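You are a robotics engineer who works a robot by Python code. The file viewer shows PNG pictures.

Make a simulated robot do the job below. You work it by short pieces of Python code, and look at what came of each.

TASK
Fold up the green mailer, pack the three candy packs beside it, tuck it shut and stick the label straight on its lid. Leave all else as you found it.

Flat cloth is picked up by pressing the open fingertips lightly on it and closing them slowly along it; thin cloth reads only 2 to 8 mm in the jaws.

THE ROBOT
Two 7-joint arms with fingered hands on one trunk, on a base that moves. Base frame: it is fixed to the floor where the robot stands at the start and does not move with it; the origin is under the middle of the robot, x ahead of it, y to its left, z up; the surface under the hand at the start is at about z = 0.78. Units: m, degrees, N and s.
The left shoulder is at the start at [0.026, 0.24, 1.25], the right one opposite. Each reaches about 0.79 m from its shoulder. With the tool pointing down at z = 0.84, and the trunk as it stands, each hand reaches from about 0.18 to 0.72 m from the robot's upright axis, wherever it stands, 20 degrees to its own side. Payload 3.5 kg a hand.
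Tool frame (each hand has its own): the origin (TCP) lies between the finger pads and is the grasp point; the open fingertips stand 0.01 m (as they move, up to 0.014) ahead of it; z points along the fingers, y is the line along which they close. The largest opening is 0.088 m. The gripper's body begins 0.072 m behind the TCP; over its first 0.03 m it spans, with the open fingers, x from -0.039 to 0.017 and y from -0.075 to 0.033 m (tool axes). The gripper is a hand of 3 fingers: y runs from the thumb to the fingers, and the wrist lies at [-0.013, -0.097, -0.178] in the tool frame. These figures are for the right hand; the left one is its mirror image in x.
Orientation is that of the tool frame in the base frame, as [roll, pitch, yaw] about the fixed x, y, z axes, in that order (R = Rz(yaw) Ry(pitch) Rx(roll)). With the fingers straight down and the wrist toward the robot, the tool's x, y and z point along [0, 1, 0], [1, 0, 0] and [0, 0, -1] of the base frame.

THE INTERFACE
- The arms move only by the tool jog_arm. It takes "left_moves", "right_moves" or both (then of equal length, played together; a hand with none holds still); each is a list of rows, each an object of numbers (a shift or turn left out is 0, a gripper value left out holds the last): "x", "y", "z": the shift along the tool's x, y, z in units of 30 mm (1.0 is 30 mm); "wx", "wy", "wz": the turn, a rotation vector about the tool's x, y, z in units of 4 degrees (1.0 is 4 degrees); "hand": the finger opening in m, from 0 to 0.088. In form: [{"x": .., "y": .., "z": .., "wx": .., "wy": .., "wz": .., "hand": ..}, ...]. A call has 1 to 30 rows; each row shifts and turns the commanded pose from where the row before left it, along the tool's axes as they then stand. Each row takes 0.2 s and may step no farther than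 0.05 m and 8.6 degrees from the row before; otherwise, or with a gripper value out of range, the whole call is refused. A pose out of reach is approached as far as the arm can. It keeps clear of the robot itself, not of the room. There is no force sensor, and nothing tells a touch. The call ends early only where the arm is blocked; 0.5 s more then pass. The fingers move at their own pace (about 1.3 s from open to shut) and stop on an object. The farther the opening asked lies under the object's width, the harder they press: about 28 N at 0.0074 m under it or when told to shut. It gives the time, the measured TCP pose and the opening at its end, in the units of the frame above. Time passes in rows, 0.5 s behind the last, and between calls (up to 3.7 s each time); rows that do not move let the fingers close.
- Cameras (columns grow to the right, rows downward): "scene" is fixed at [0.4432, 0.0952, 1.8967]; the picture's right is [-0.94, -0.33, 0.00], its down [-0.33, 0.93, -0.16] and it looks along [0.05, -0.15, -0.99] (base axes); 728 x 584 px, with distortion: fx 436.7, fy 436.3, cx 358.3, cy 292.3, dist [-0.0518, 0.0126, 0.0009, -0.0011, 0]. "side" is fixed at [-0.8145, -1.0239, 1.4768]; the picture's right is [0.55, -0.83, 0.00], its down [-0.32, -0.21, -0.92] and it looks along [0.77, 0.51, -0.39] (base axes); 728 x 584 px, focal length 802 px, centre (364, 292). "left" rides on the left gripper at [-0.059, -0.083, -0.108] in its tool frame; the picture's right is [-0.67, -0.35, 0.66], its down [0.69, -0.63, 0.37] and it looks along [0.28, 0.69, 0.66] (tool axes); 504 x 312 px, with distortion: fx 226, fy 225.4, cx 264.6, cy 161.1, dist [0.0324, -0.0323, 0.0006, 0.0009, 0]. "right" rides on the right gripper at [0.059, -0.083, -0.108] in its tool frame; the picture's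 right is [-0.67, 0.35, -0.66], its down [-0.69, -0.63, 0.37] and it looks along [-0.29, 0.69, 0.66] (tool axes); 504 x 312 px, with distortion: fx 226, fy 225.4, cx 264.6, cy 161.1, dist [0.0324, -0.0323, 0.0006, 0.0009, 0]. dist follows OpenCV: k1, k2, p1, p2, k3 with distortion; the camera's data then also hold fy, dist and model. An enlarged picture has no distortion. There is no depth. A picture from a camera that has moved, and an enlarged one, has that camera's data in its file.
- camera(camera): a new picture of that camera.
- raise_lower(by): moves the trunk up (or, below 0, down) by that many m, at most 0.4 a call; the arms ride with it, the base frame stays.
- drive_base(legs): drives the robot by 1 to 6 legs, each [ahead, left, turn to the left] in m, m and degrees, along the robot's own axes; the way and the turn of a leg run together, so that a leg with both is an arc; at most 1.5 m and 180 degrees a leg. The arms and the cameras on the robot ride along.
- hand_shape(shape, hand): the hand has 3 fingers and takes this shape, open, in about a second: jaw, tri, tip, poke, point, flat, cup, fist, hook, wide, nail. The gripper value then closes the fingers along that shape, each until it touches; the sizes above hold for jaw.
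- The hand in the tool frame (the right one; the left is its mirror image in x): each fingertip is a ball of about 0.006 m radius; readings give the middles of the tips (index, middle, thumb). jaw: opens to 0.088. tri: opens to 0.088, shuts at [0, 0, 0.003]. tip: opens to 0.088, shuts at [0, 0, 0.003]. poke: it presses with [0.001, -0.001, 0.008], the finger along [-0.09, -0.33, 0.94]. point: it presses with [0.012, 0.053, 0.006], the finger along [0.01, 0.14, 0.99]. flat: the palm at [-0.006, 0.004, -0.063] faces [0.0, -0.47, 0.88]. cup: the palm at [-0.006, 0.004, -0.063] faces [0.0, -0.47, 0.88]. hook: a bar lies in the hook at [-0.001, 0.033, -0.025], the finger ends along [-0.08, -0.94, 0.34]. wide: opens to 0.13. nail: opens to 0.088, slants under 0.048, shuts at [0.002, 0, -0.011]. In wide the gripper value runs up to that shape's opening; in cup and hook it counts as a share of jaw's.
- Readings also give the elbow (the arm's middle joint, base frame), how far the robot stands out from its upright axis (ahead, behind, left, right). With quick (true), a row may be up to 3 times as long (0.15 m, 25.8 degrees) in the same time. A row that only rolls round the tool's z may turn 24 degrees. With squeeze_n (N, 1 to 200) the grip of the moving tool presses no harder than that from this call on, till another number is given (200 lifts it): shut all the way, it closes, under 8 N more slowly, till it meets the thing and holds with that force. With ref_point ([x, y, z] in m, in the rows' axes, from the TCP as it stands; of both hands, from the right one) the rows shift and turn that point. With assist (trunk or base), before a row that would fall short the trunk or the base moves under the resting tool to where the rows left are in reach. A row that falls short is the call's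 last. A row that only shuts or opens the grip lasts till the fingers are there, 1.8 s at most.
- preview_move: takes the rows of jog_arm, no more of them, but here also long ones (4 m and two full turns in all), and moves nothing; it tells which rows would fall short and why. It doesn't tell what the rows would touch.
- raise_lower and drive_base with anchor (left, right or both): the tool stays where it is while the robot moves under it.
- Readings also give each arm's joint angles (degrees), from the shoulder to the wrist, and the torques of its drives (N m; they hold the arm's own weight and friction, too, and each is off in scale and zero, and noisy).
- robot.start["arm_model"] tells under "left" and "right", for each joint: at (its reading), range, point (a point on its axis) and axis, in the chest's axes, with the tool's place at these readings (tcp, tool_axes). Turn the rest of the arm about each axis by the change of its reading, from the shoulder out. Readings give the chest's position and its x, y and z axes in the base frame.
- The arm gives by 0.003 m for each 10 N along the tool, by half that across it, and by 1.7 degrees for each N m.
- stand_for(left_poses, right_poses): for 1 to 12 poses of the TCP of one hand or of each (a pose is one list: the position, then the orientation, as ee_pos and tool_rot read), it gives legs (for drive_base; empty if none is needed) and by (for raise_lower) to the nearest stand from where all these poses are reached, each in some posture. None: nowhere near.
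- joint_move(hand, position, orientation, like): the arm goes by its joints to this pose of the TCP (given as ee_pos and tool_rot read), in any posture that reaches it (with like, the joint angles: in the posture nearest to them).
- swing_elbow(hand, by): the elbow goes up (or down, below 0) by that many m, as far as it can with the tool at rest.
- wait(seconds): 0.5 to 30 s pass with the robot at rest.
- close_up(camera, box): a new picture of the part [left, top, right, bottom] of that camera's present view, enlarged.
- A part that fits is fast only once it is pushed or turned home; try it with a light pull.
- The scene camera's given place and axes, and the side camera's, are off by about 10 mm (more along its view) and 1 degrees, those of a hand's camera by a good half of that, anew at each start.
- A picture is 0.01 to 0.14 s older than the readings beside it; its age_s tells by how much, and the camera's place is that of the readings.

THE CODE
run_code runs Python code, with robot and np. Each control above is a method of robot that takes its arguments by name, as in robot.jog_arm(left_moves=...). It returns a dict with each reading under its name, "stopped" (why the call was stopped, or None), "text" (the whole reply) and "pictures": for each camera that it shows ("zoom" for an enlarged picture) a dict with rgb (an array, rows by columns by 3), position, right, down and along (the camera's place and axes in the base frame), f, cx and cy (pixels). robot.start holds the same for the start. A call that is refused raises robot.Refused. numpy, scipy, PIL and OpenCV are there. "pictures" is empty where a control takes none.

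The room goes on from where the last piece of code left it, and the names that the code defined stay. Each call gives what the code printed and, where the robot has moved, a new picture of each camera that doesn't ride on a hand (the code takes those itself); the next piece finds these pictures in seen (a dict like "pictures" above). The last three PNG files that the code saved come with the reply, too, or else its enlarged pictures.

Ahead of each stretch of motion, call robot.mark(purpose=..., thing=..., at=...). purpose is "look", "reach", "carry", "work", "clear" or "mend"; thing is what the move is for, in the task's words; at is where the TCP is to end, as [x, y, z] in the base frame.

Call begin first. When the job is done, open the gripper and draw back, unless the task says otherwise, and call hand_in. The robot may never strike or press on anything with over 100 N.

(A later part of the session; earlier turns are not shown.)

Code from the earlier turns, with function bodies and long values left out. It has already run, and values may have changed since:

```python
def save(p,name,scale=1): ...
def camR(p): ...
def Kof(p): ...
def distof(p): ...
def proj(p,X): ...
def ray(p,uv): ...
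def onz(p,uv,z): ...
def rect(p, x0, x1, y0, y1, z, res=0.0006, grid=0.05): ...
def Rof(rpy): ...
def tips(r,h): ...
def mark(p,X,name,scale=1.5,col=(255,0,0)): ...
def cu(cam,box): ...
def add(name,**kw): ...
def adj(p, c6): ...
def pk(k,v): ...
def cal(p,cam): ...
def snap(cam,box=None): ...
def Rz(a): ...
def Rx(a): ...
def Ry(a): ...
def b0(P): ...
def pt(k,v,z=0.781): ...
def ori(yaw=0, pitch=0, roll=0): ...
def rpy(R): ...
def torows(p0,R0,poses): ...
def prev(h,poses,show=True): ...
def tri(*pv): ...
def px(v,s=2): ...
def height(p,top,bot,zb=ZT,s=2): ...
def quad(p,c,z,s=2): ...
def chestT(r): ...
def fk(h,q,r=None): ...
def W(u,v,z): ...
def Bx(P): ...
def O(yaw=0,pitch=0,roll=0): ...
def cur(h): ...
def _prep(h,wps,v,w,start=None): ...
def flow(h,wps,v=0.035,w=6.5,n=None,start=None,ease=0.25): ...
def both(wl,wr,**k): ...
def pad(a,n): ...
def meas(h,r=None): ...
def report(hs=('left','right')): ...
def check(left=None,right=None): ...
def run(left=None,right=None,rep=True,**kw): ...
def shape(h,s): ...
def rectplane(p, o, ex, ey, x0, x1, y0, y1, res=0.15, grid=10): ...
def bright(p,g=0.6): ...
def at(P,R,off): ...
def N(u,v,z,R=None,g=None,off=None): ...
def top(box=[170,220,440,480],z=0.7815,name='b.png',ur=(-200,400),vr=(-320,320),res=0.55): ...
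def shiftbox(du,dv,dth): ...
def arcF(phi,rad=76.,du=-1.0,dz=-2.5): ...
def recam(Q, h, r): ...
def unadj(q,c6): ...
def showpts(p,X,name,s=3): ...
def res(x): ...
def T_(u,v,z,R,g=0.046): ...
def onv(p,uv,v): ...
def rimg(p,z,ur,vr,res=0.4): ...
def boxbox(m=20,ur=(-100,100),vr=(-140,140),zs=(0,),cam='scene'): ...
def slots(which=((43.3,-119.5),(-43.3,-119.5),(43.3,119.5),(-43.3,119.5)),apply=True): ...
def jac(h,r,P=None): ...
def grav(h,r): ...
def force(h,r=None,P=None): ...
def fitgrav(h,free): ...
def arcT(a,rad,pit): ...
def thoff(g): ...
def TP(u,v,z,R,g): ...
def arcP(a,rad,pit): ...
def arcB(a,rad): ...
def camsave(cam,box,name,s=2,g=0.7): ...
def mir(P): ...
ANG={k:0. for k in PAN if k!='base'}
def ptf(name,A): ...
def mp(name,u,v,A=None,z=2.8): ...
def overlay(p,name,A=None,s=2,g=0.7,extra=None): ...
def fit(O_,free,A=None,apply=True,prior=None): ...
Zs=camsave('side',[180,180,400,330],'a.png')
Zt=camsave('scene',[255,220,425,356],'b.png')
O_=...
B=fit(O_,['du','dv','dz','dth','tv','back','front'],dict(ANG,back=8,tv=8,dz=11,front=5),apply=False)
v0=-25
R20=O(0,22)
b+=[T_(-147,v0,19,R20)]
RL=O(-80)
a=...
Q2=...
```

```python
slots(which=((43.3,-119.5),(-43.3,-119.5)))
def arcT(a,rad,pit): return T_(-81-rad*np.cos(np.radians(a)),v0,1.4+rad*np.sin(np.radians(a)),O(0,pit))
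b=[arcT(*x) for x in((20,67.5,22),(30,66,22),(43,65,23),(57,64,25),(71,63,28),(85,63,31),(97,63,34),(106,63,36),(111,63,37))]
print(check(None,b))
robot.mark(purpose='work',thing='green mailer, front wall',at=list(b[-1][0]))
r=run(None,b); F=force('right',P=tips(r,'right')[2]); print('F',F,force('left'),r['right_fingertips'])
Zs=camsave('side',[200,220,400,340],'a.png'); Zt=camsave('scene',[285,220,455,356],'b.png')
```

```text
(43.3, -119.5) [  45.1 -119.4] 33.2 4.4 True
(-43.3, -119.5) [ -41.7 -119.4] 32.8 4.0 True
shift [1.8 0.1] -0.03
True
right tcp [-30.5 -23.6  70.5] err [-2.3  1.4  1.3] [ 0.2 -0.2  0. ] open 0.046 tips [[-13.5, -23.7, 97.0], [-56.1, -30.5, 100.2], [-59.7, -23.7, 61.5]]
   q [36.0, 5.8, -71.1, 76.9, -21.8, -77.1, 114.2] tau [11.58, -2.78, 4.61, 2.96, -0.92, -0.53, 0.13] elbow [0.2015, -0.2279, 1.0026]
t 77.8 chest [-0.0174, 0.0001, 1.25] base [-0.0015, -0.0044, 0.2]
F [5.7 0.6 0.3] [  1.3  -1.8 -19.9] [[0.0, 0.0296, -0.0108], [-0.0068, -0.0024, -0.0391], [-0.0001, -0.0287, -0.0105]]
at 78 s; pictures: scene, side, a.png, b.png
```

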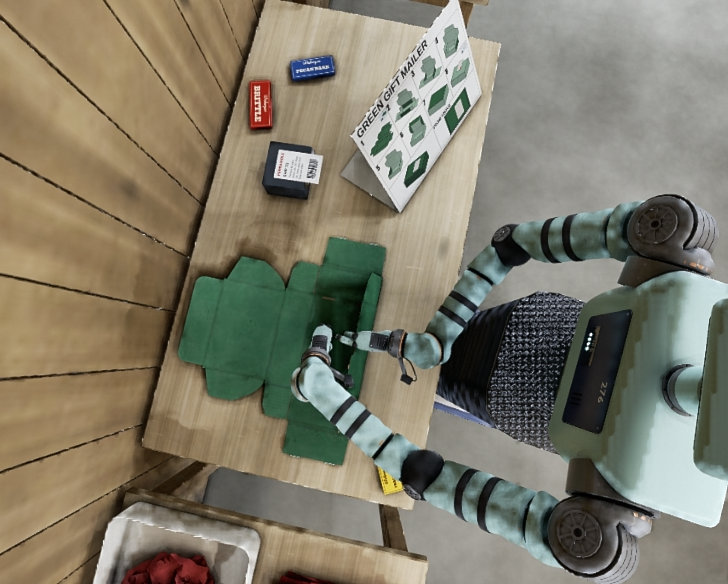

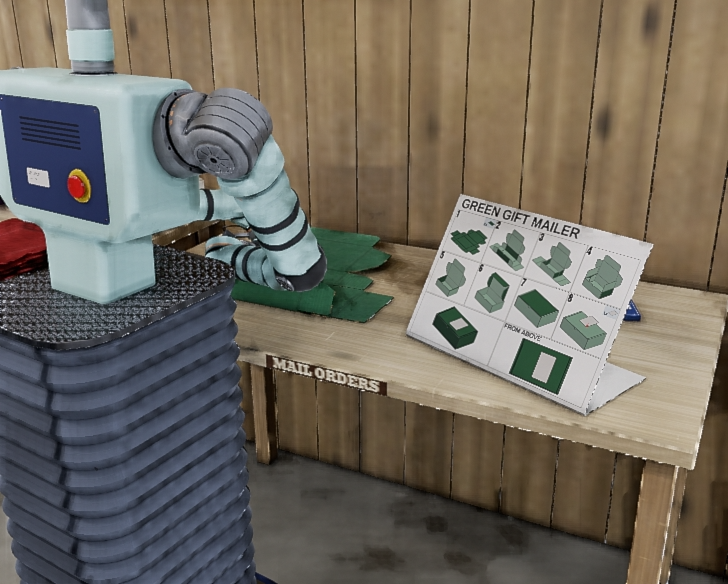

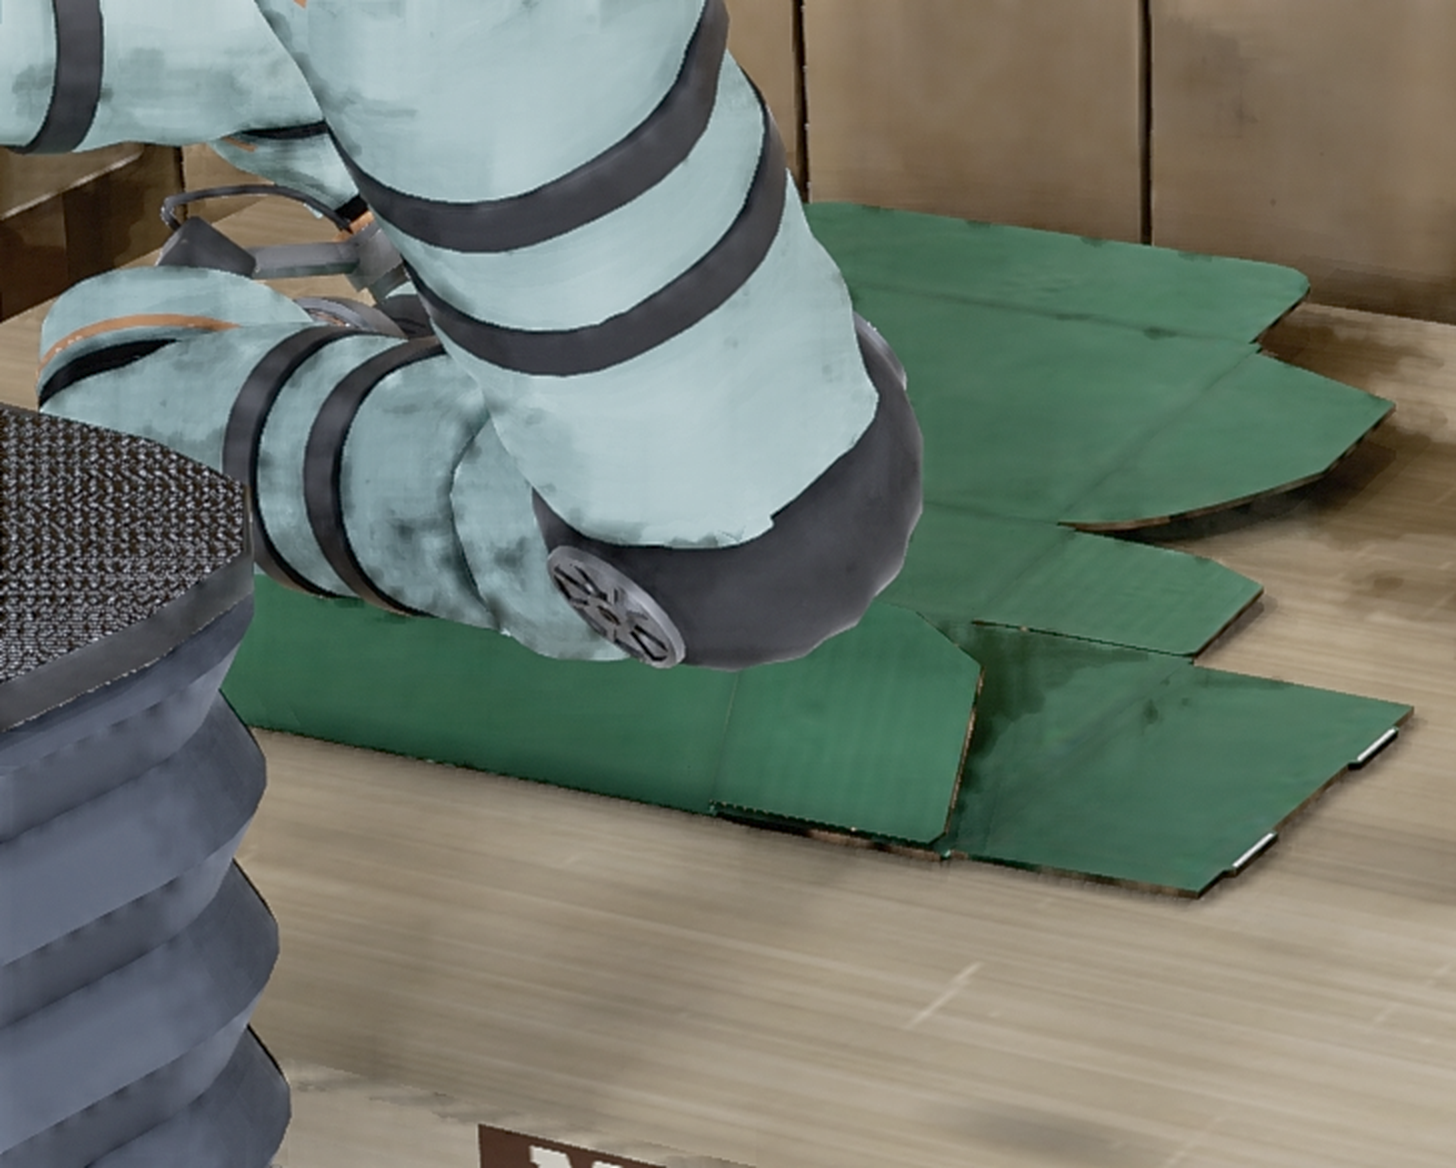

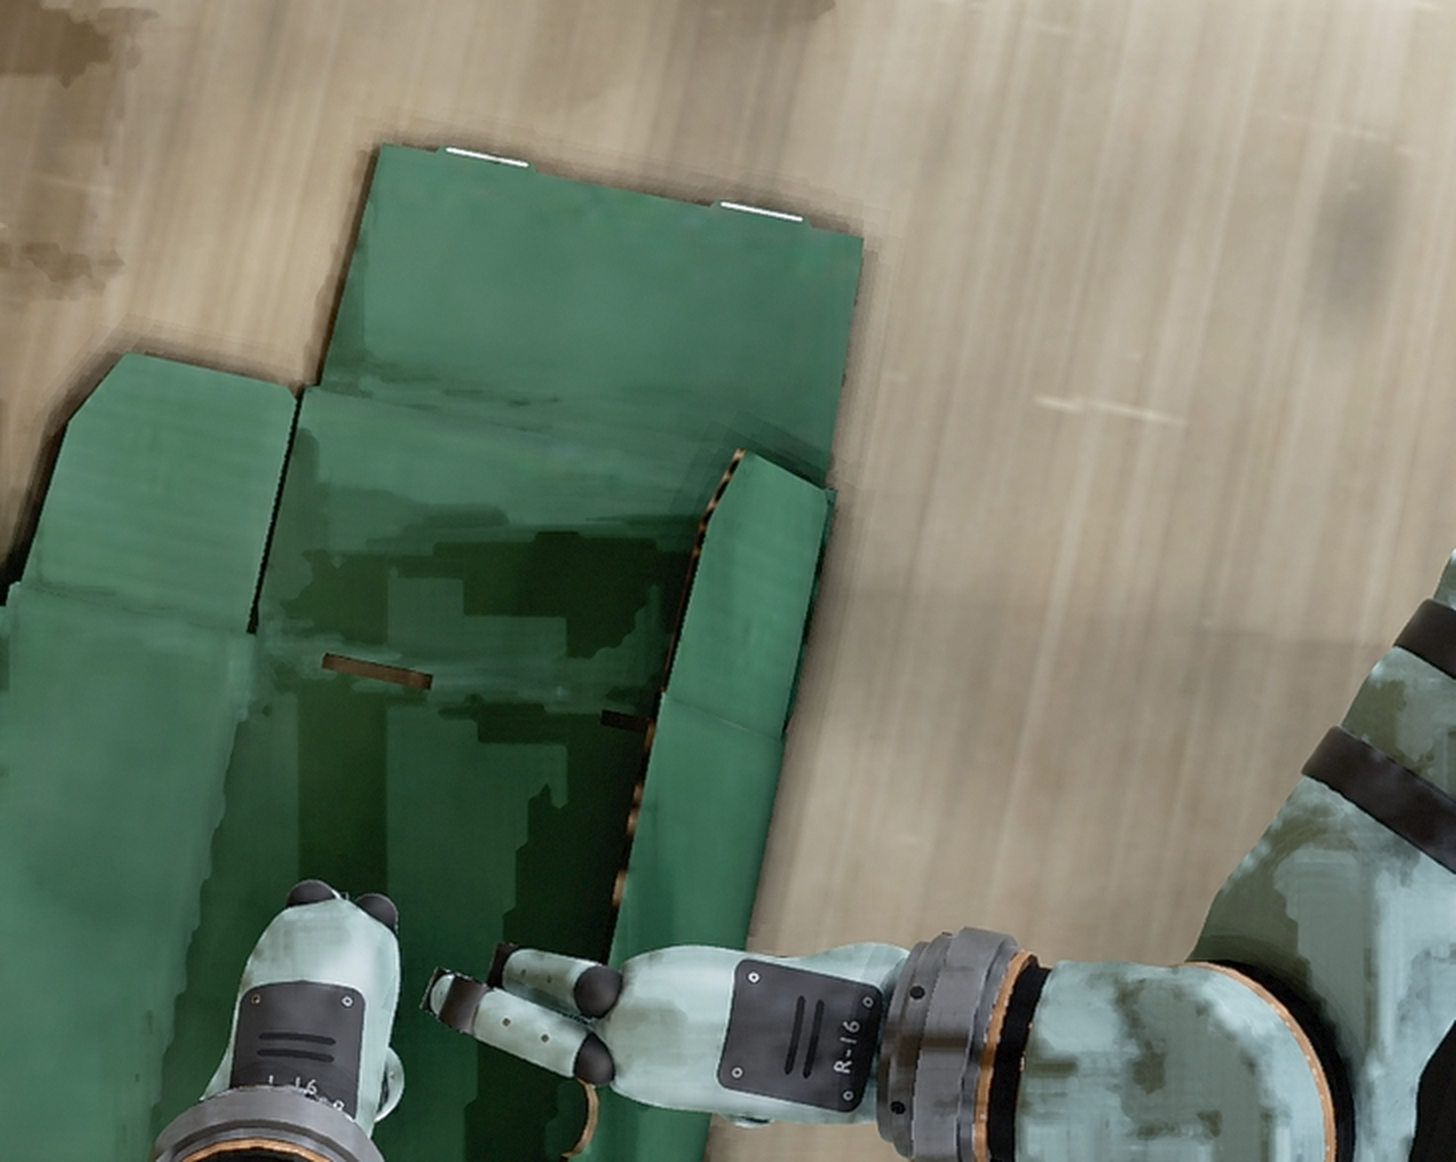

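```python
ANG.update(back=5.3,front=118)
O_=[(Zt,2,(745,450),('efR',-139,-200,0)),(Zt,2,(710,516),('efR',-151.4,-176,0)),(Zt,2,(666,693),('front',-157,-123.7,0)),(Zs,2,(979,664),('efR',-139,-200,0)),(Zt,2,(323,661),('base',60,-119.5)),(Zt,2,(384,144),('inR',75.6,-280.6)),(Zt,2,(862,238),('inR',-75.6,-280.6)),(Zt,2,(128,353),('ebR',139,-200)),(Zs,2,(1394,403),('flR',287,-180.2)),(Zs,2,(1263,585),('ebR',139,-200))]
fit(O_,['du','dv','dth','front','back','lid','efR'])
b=[arcT(*x) for x in((100,63,35),(82,63,32),(64,64,29))]
robot.mark(purpose='clear',thing='green mailer, front wall',at=list(b[-1][0]))
r=run(None,b); F=force('right',P=tips(r,'right')[2]); print('F',F)
Zs=camsave('side',[200,220,400,340],'a.png'); Zt=camsave('scene',[285,220,455,356],'b.png')
```

```text
{'du': (-0.2, 0.4), 'dv': (0.1, 0.2), 'dth': (0.1, 0.1), 'front': (119.5, 0.6), 'back': (5.6, 0.7), 'lid': (-1.4, 1.1), 'efR': (0.2, 0.6)} res mm [0.4, 0.6, 0.7, 0.9, 0.3, 0.7, 0.8, 0.4, 0.2, 0.0]
right tcp [-78.1 -25.   65. ] err [-0.2  0.   1.4] [ 0.1 -0.2  0. ] open 0.0467 tips [[-57.6, -25.0, 88.9], [-99.3, -31.8, 97.9], [-109.1, -24.4, 59.9]]
   q [30.5, 7.6, -70.0, 87.6, -13.1, -83.1, 106.7] tau [8.34, -3.35, 3.42, 3.51, -0.48, -0.26, 0.09] elbow [0.1784, -0.2395, 0.9854]
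t 78.8 chest [-0.0173, -0.0, 1.2503] base [-0.0015, -0.0044, 0.2]
F [ 1.2  0.3 -0.5]
at 79 s; pictures: scene, side, a.png, b.png
```

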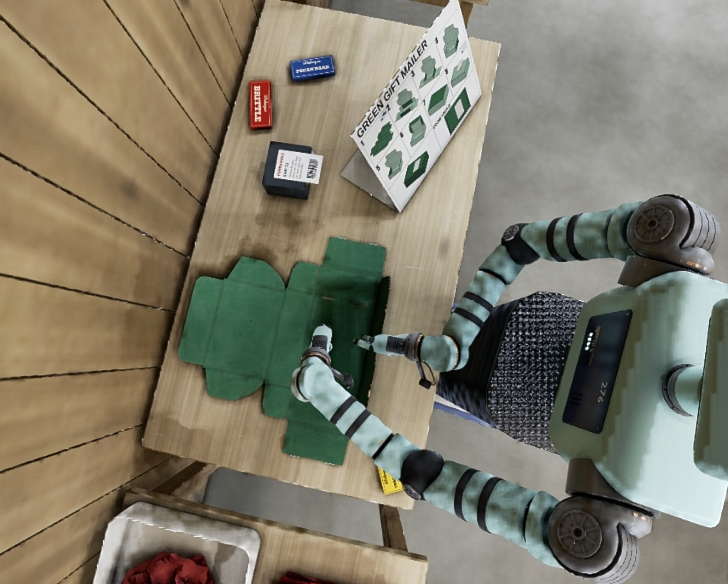

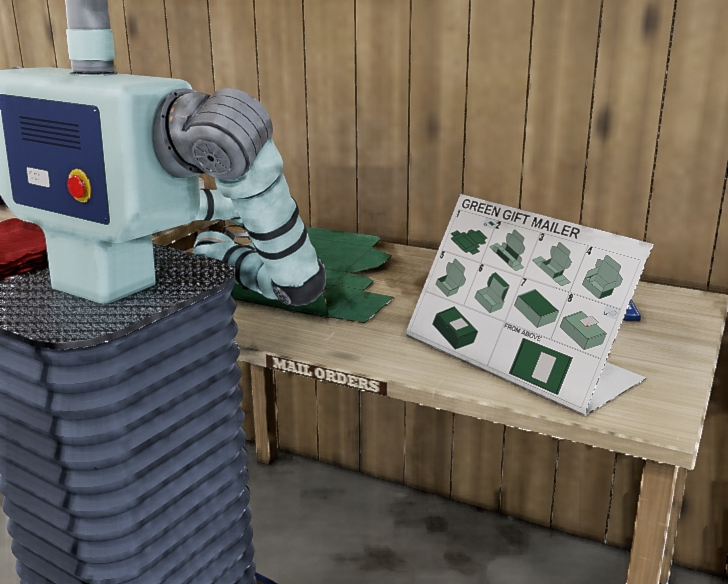

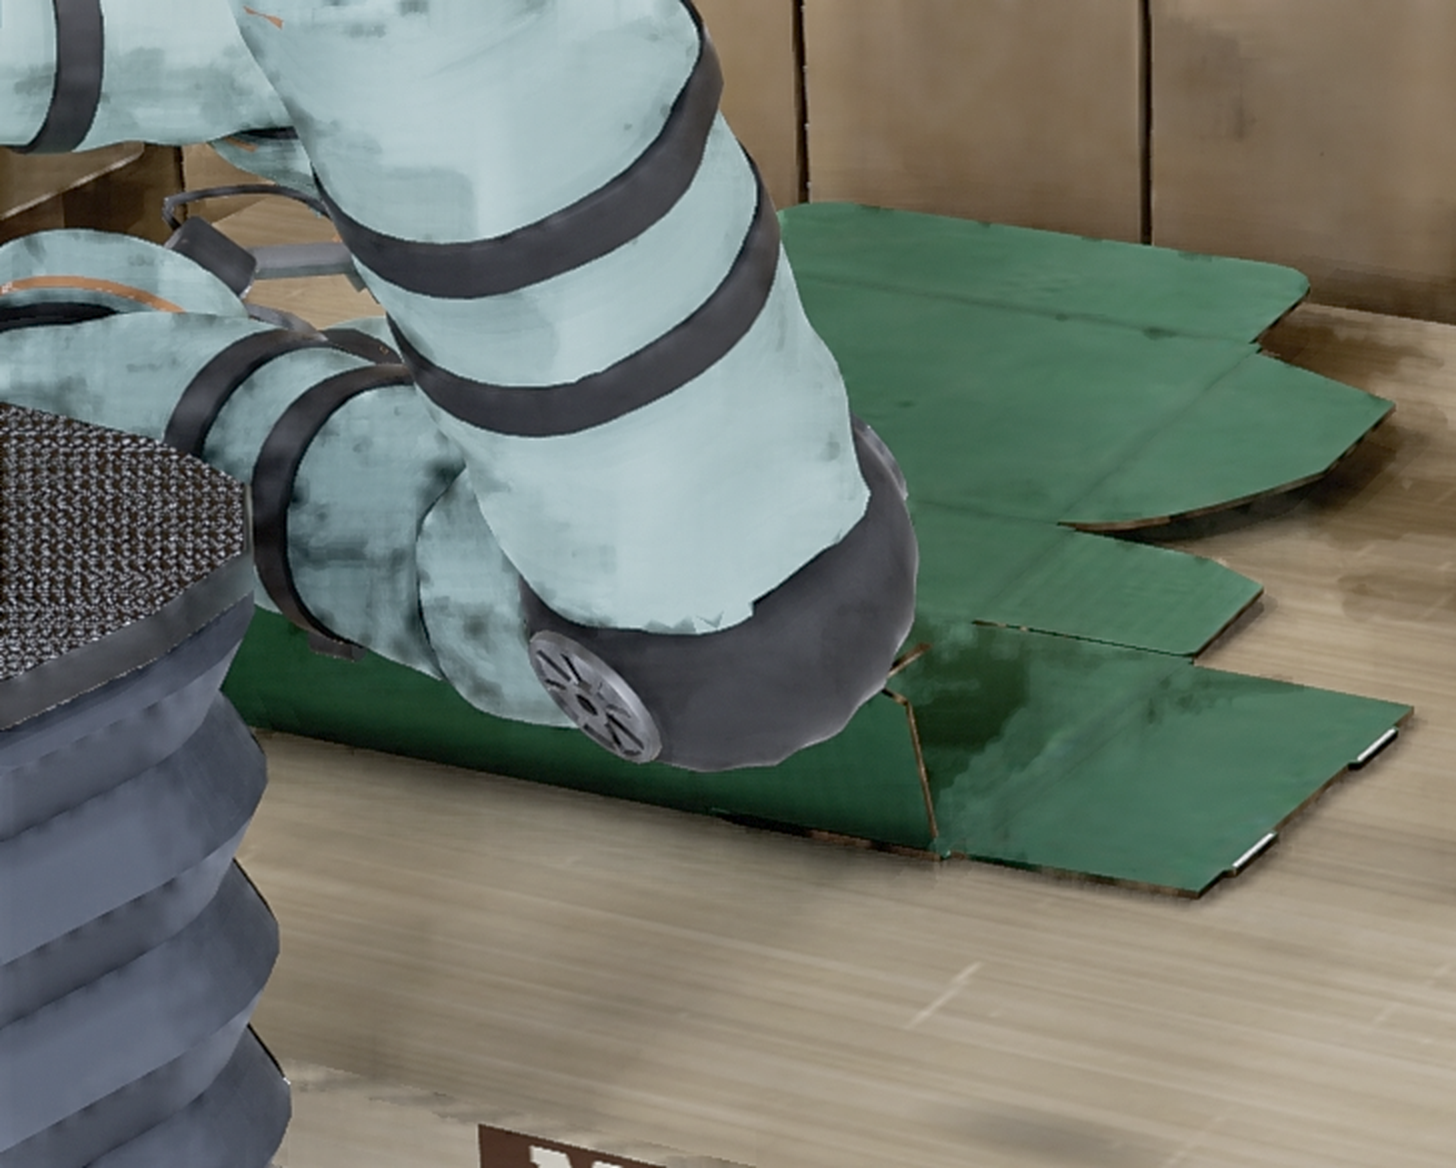

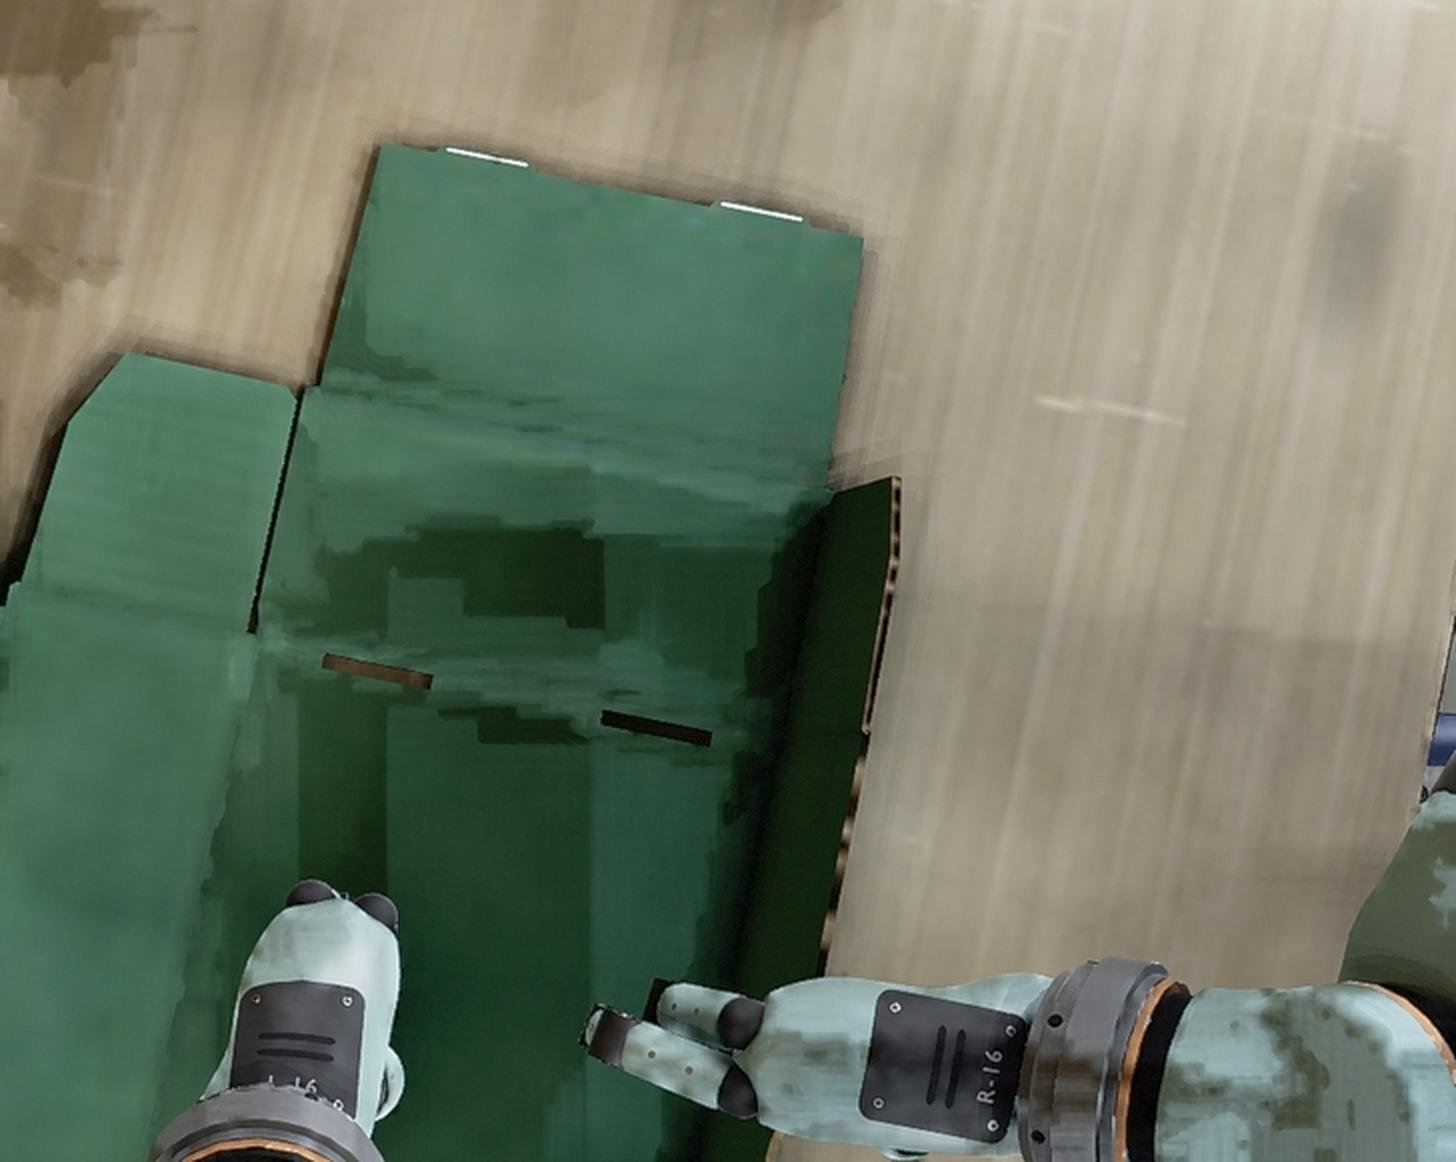

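```python
GT=[0.0,0.020,0.030,0.046,0.055,0.065,0.076,0.088]; TY=[-6.5,-16.5,-21.5,-29.5,-33.9,-38.5,-44.2,-50]; TZ=[-11,-11,-11,-11,-7.2,-0.7,2.4,0.8]
def arcG(a,rad,pit,g): return TP(-81-rad*np.cos(np.radians(a)),v0,1.4+rad*np.sin(np.radians(a)),O(0,pit),g)
b=[arcG(54,65,30,0.046),arcG(46,66,31,0.046),arcG(45,66,33,0.034),arcG(45,66,35,0.022)]
print(check(None,b))
r=run(None,b); F=force('right',P=tips(r,'right')[2]); print('F',F,r['right_fingertips'])
Zt=camsave('scene',[285,220,455,356],'b.png'); Q=snap('right'); save(bright(Q),'a.png',2.5)
```

```text
True
right tcp [-108.6  -25.4   49.9] err [-1.6 -0.4  0.8] [ 0.1 -0.3 -0.1] open 0.03 tips [[-98.8, -23.7, 69.0], [-134.3, -33.9, 80.0], [-134.1, -24.9, 45.9]]
   q [26.7, 8.4, -75.6, 87.0, -24.1, -84.9, 115.3] tau [6.82, -3.14, 2.84, 4.1, -0.42, -0.3, 0.08] elbow [0.1588, -0.2448, 0.9769]
t 80.1 chest [-0.0172, -0.0, 1.25] base [-0.0015, -0.0044, 0.2]
F [-0.5 -0.1 -0.2] [[0.0018, 0.0191, -0.0099], [-0.0085, -0.0035, -0.0394], [0.0005, -0.0231, -0.0114]]
at 80 s; pictures: scene, side, b.png, a.png
```

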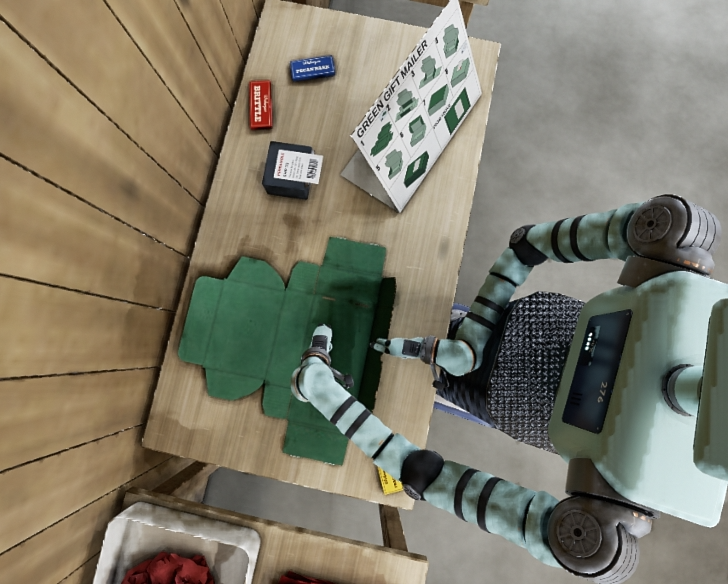

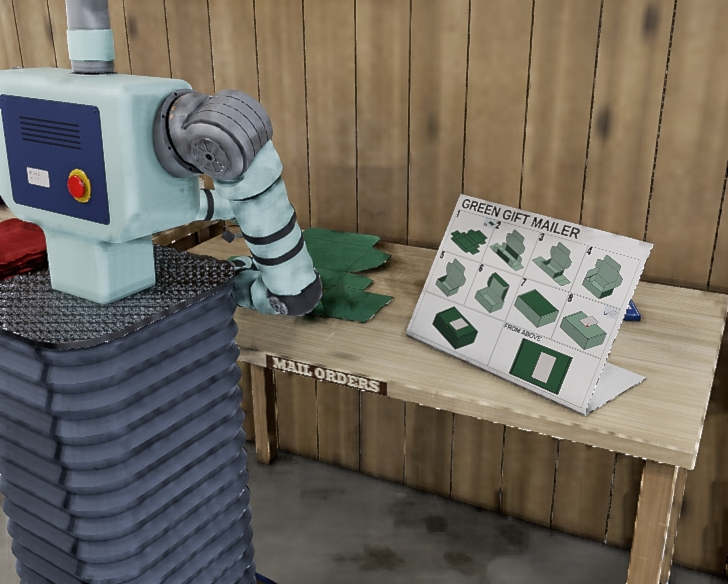

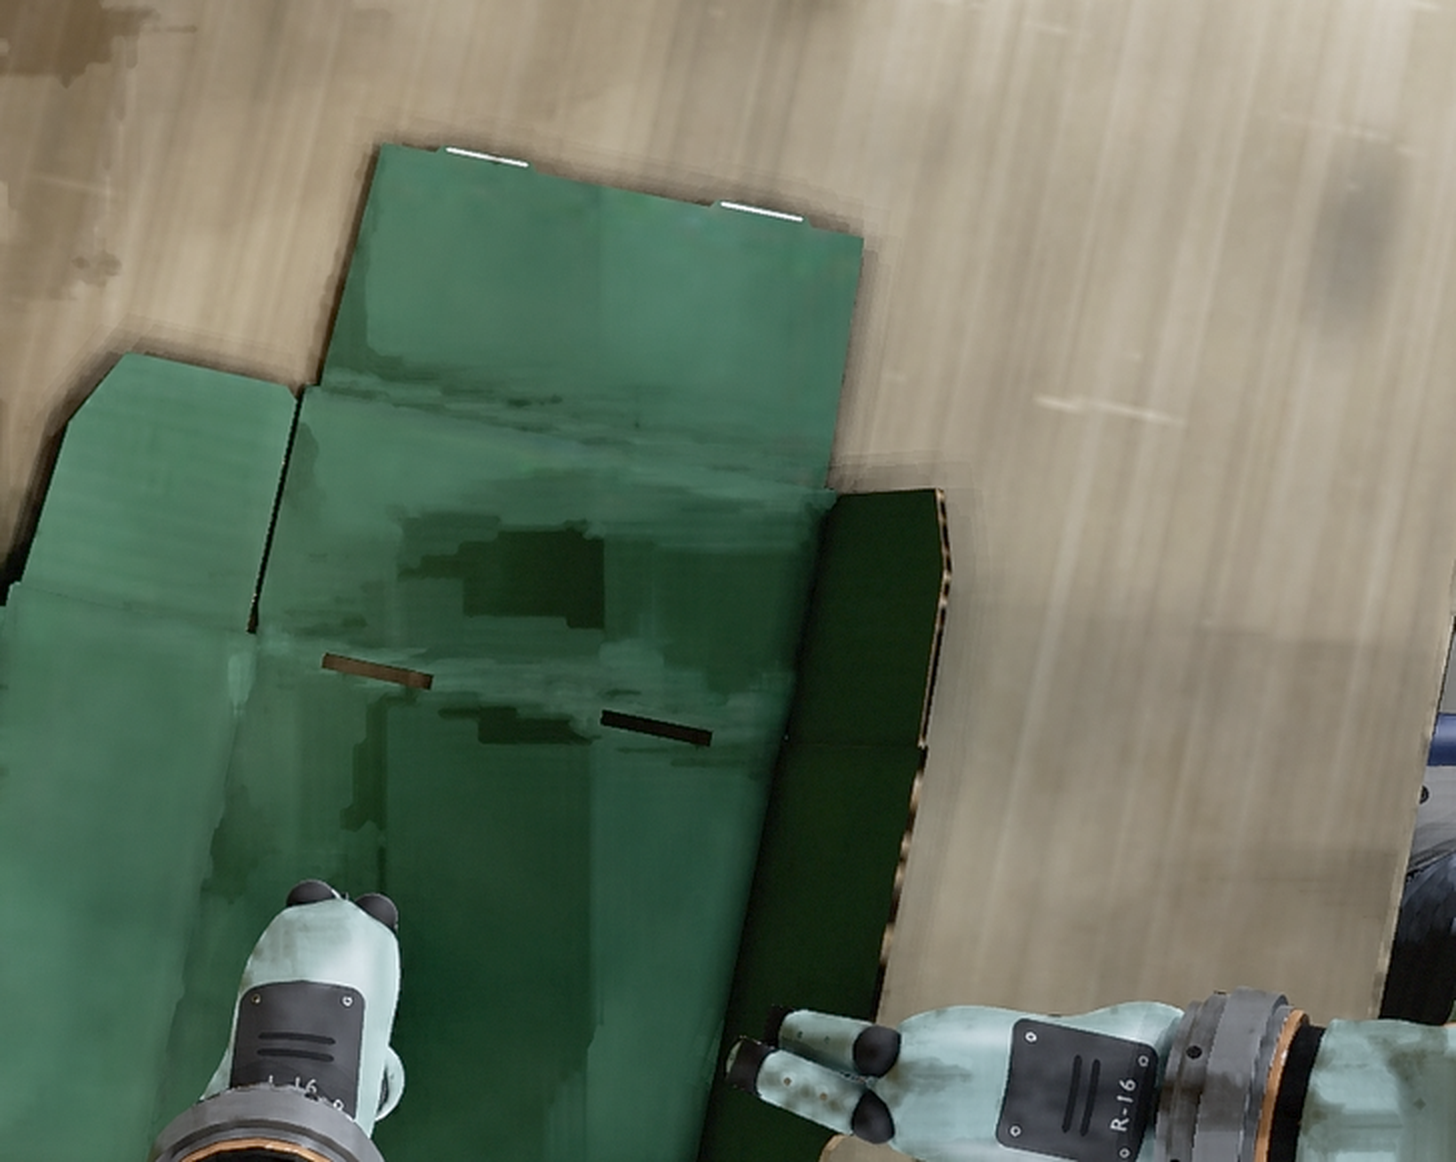

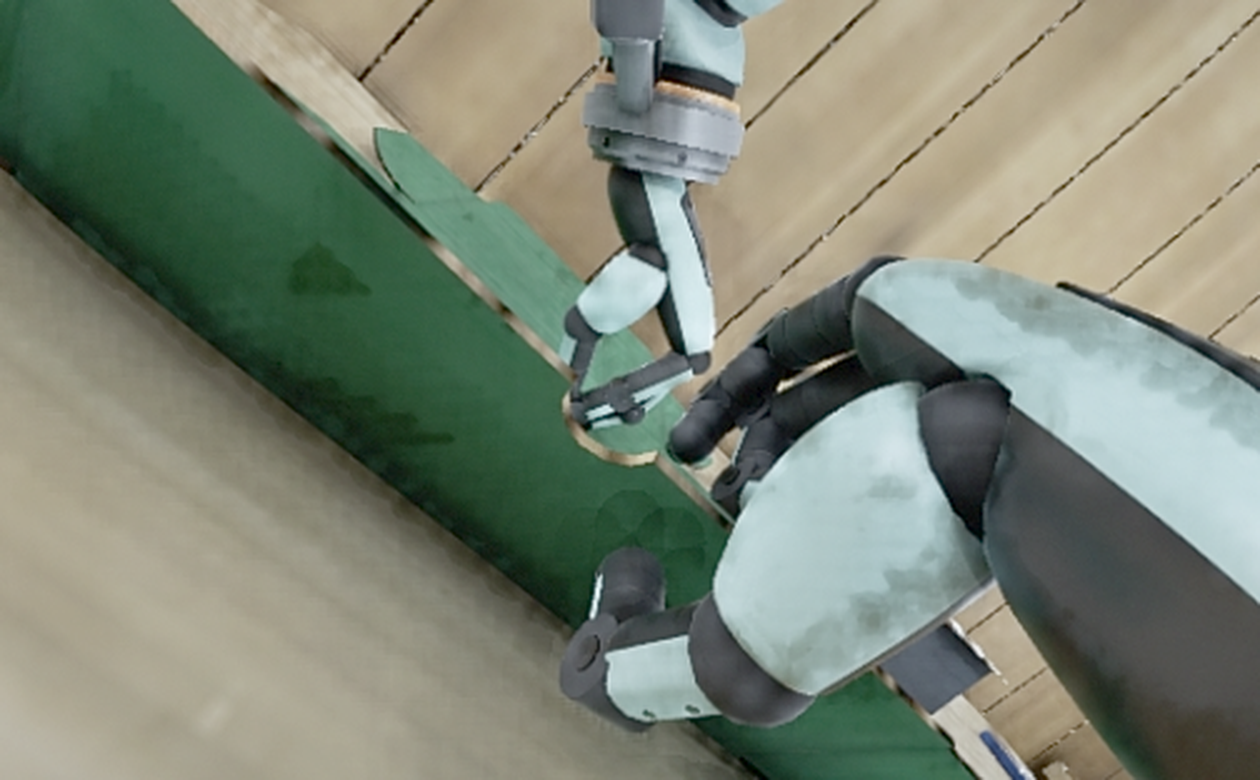

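```python
fit([(Zt,2,(937,489),('efR',-139,-200)),(Zt,2,(944,572),('efR',-151.4,-176)),(Zt,2,(920,746),('front',-157,-123.7)),(Q,2.5,(655,463),('front',-157,-11,0))],['front'],dict(ANG,front=60))
```

```text
{'front': (58.1, 0.3)} res mm [0.6, 1.8, 1.4, 1.9]
at 80 s; pictures: none, as the robot has not moved
```

```python
g=0.022
b=[arcG(*x,g) for x in((56,64,35),(74,63,36),(94,63,38),(112,62,41),(127,60,44),(138,55,47),(147,51,48),(152.5,50,48))]
b2=[arcG(*x,g) for x in((143,53,47),(128,60,44),(108,62,41),(88,63,38),(70,64,36),(58,66,35))]
print(check(None,b+b2))
robot.mark(purpose='work',thing='green mailer, front wall',at=list(b[-1][0]))
r=run(None,b); F=force('right',P=tips(r,'right')[2]); print('F',F,force('left'),r['right_fingertips'])
Zt0=camsave('scene',[285,220,455,356],'a.png')
robot.mark(purpose='clear',thing='green mailer, front wall',at=list(b2[-1][0]))
r=run(None,b2); F=force('right',P=tips(r,'right')[2]); print('F',F)
Zt=camsave('scene',[285,220,455,356],'b.png')
```

```text
True
right tcp [-25.3 -23.7  41. ] err [-8.6  1.3 10.9] [0.1 0.9 0.2] open 0.0205 tips [[-22.0, -21.2, 61.1], [-56.0, -30.6, 64.8], [-42.9, -23.5, 42.5]]
   q [36.0, 0.9, -76.6, 59.8, -38.6, -75.2, 132.6] tau [3.69, 2.04, 2.23, -3.74, 2.5, 1.63, -0.03] elbow [0.1953, -0.197, 0.9988]
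t 82.3 chest [-0.0225, -0.0011, 1.2501] base [-0.0016, -0.0044, 0.2]
F [ 14.6   2.7 -24.5] [ -5.3  -0.4 -12.8] [[0.0026, 0.017, -0.0112], [-0.0067, -0.0034, -0.0387], [0.0003, -0.0109, -0.0139]]
right tcp [-95.9 -27.2  60. ] err [-0.5 -2.2  1.6] [-0.1 -0.3  0.1] open 0.0245 tips [[-88.5, -24.5, 79.0], [-121.0, -33.9, 89.6], [-116.9, -25.7, 58.8]]
   q [27.3, 8.3, -73.6, 87.3, -23.4, -83.3, 112.5] tau [7.41, -3.59, 2.93, 3.92, -0.45, -0.34, 0.12] elbow [0.1612, -0.248, 0.9784]
t 84.5 chest [-0.0181, -0.0001, 1.2496] base [-0.0015, -0.0044, 0.2]
F [-0.   0.2  0.1]
at 85 s; pictures: scene, side, a.png, b.png
```

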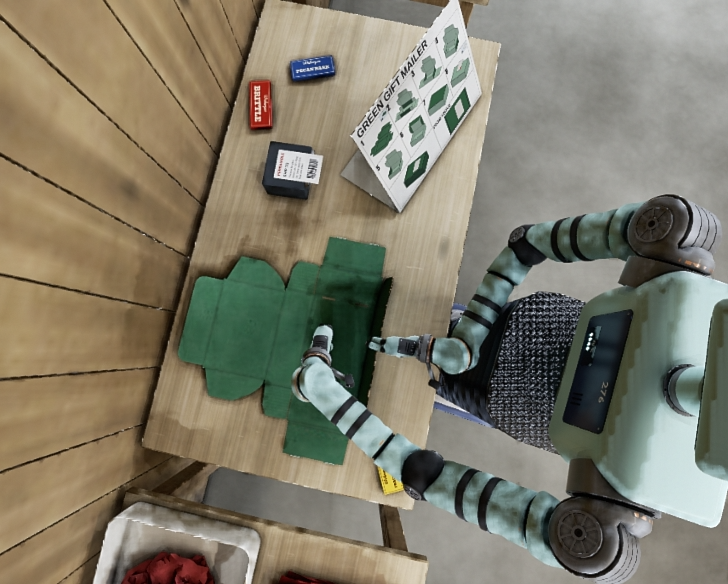

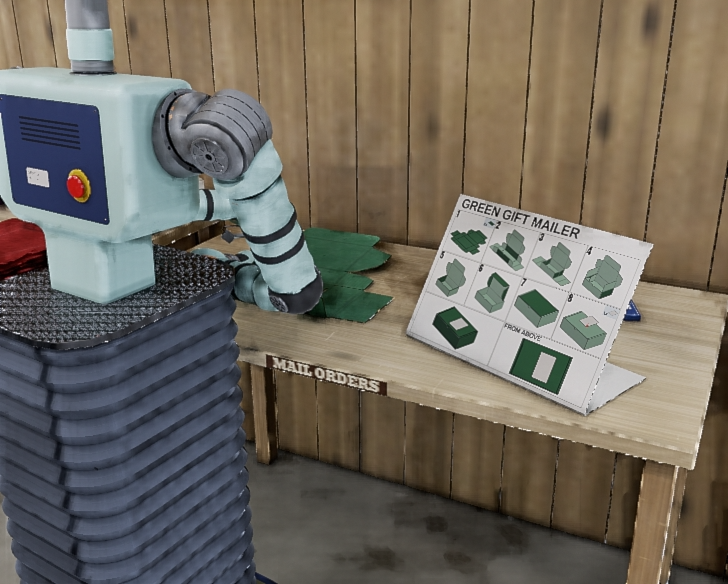

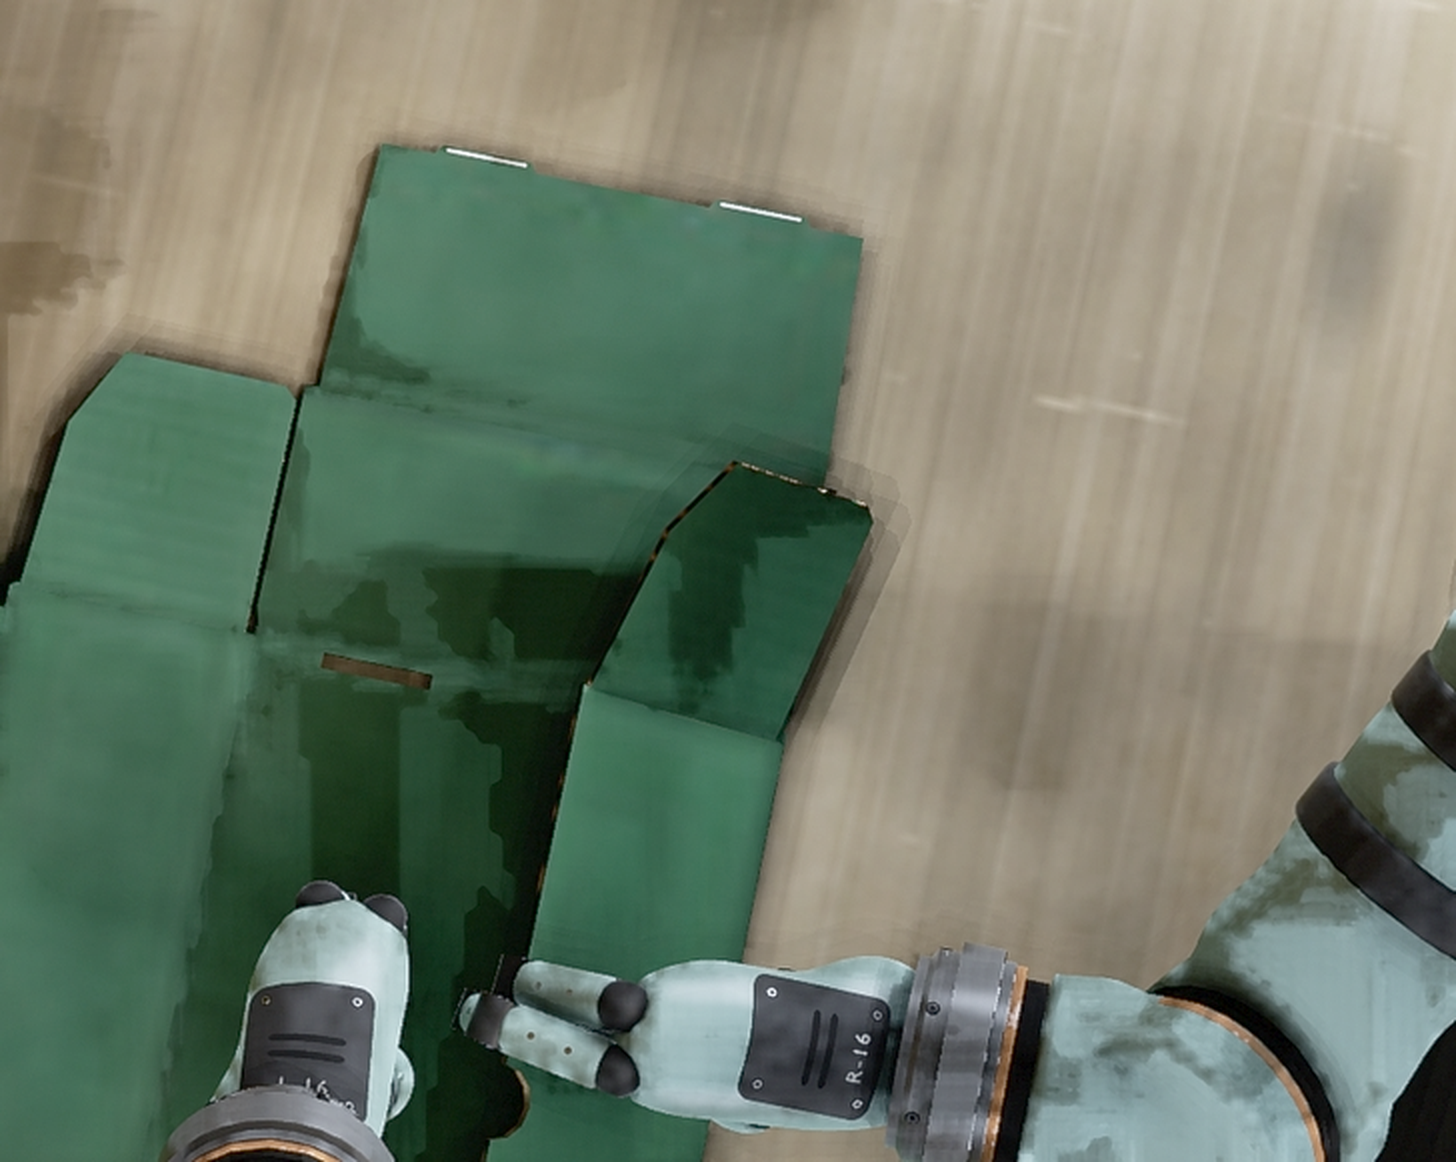

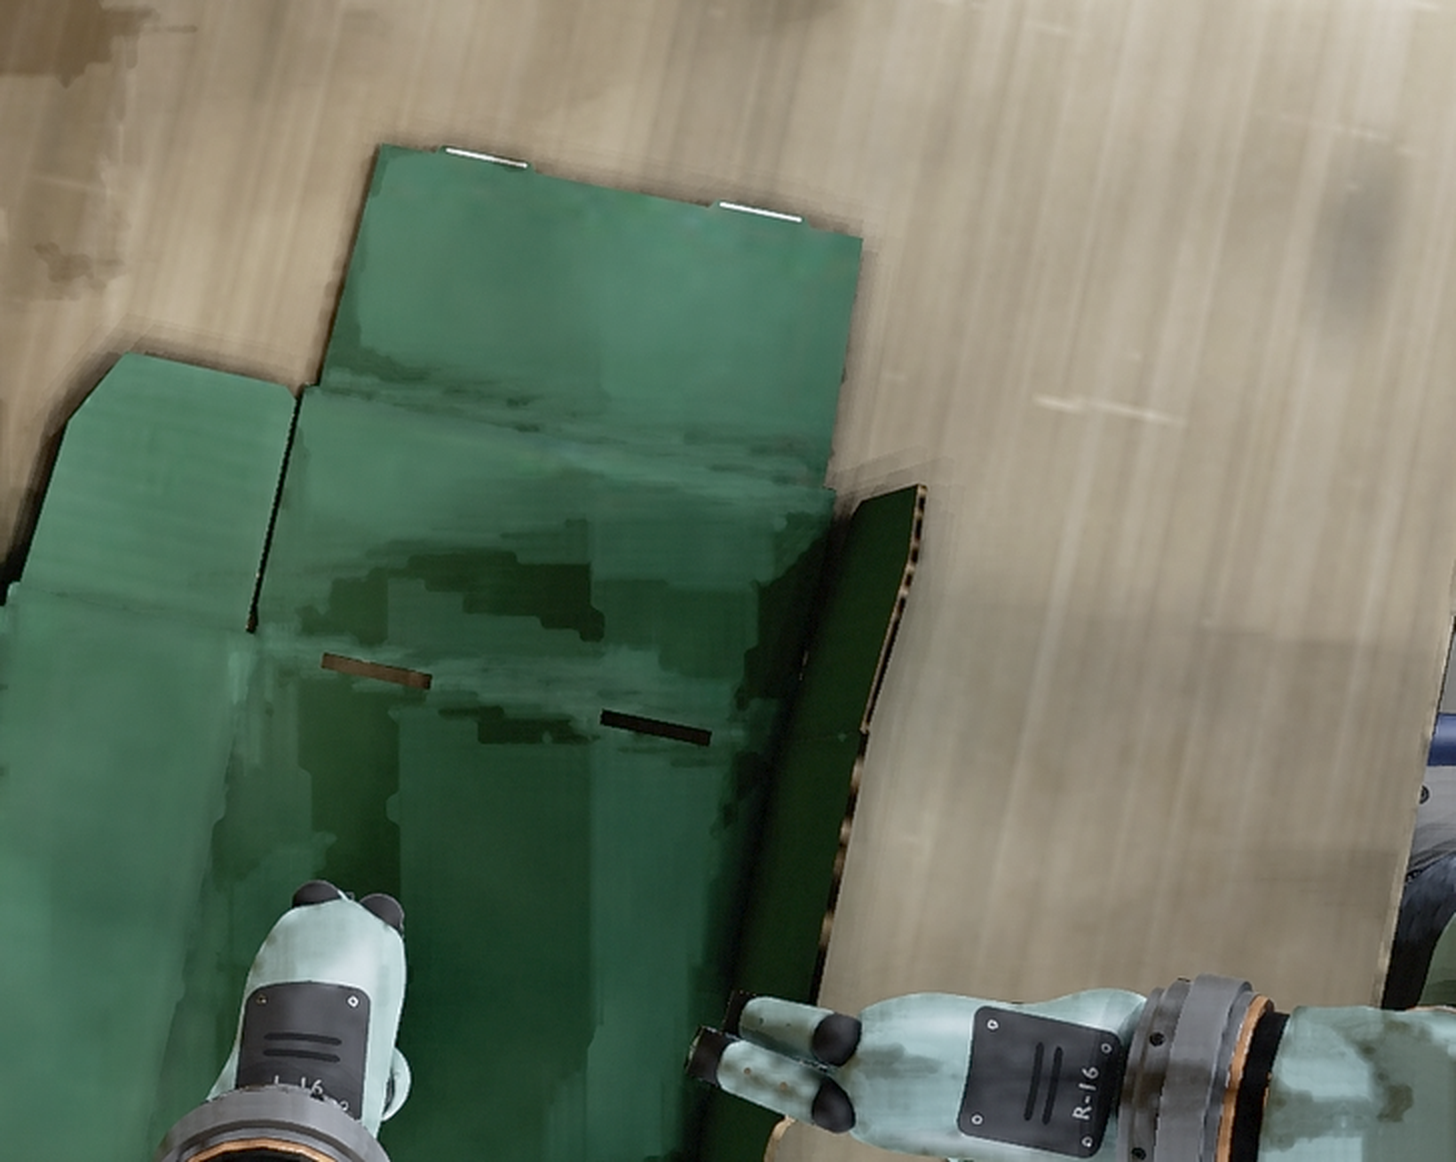

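```python
fit([(Zt0,2,(738,464),('efR',-139,-200,0)),(Zt0,2,(667,534),('efR',-151.4,-176,0)),(Zt0,2,(586,685),('front',-157,-123.7,0)),(Zt0,2,(866,508),('efR',-89.5,-200,0)),(Zt0,2,(781,742),('front',-85,-123.7,0)),(Zt0,2,(323,660),('base',60,-119.5)),(Zt0,2,(862,238),('inR',-75.6,-280.6))],['du','dv','front','efR'],dict(ANG,front=140,efR=-20),apply=False)
fit([(Zt,2,(918,485),('efR',-139,-200)),(Zt,2,(909,558),('efR',-151.4,-176)),(Zt,2,(862,732),('front',-157,-123.7)),(Zt,2,(323,660),('base',60,-119.5)),(Zt,2,(862,238),('inR',-75.6,-280.6))],['du','dv','front','efR'],dict(ANG,front=70,efR=-5))
Zs=camsave('side',[240,250,400,340],'a.png')
Zl=camsave('scene',[270,360,440,496],'b.png')
Q=snap('left'); save(bright(Q),'c.png',2.5)
```

```text
{'du': (-0.6, 0.3), 'dv': (0.4, 0.3), 'front': (144.5, 0.7), 'efR': (-22.0, 0.8)} res mm [0.5, 1.7, 0.6, 0.3, 1.9, 1.2, 1.5]
{'du': (0.4, 0.4), 'dv': (0.3, 0.3), 'front': (72.8, 0.6), 'efR': (-6.6, 0.6)} res mm [0.3, 0.3, 1.0, 0.6, 1.0]
at 85 s; pictures: a.png, b.png, c.png
```

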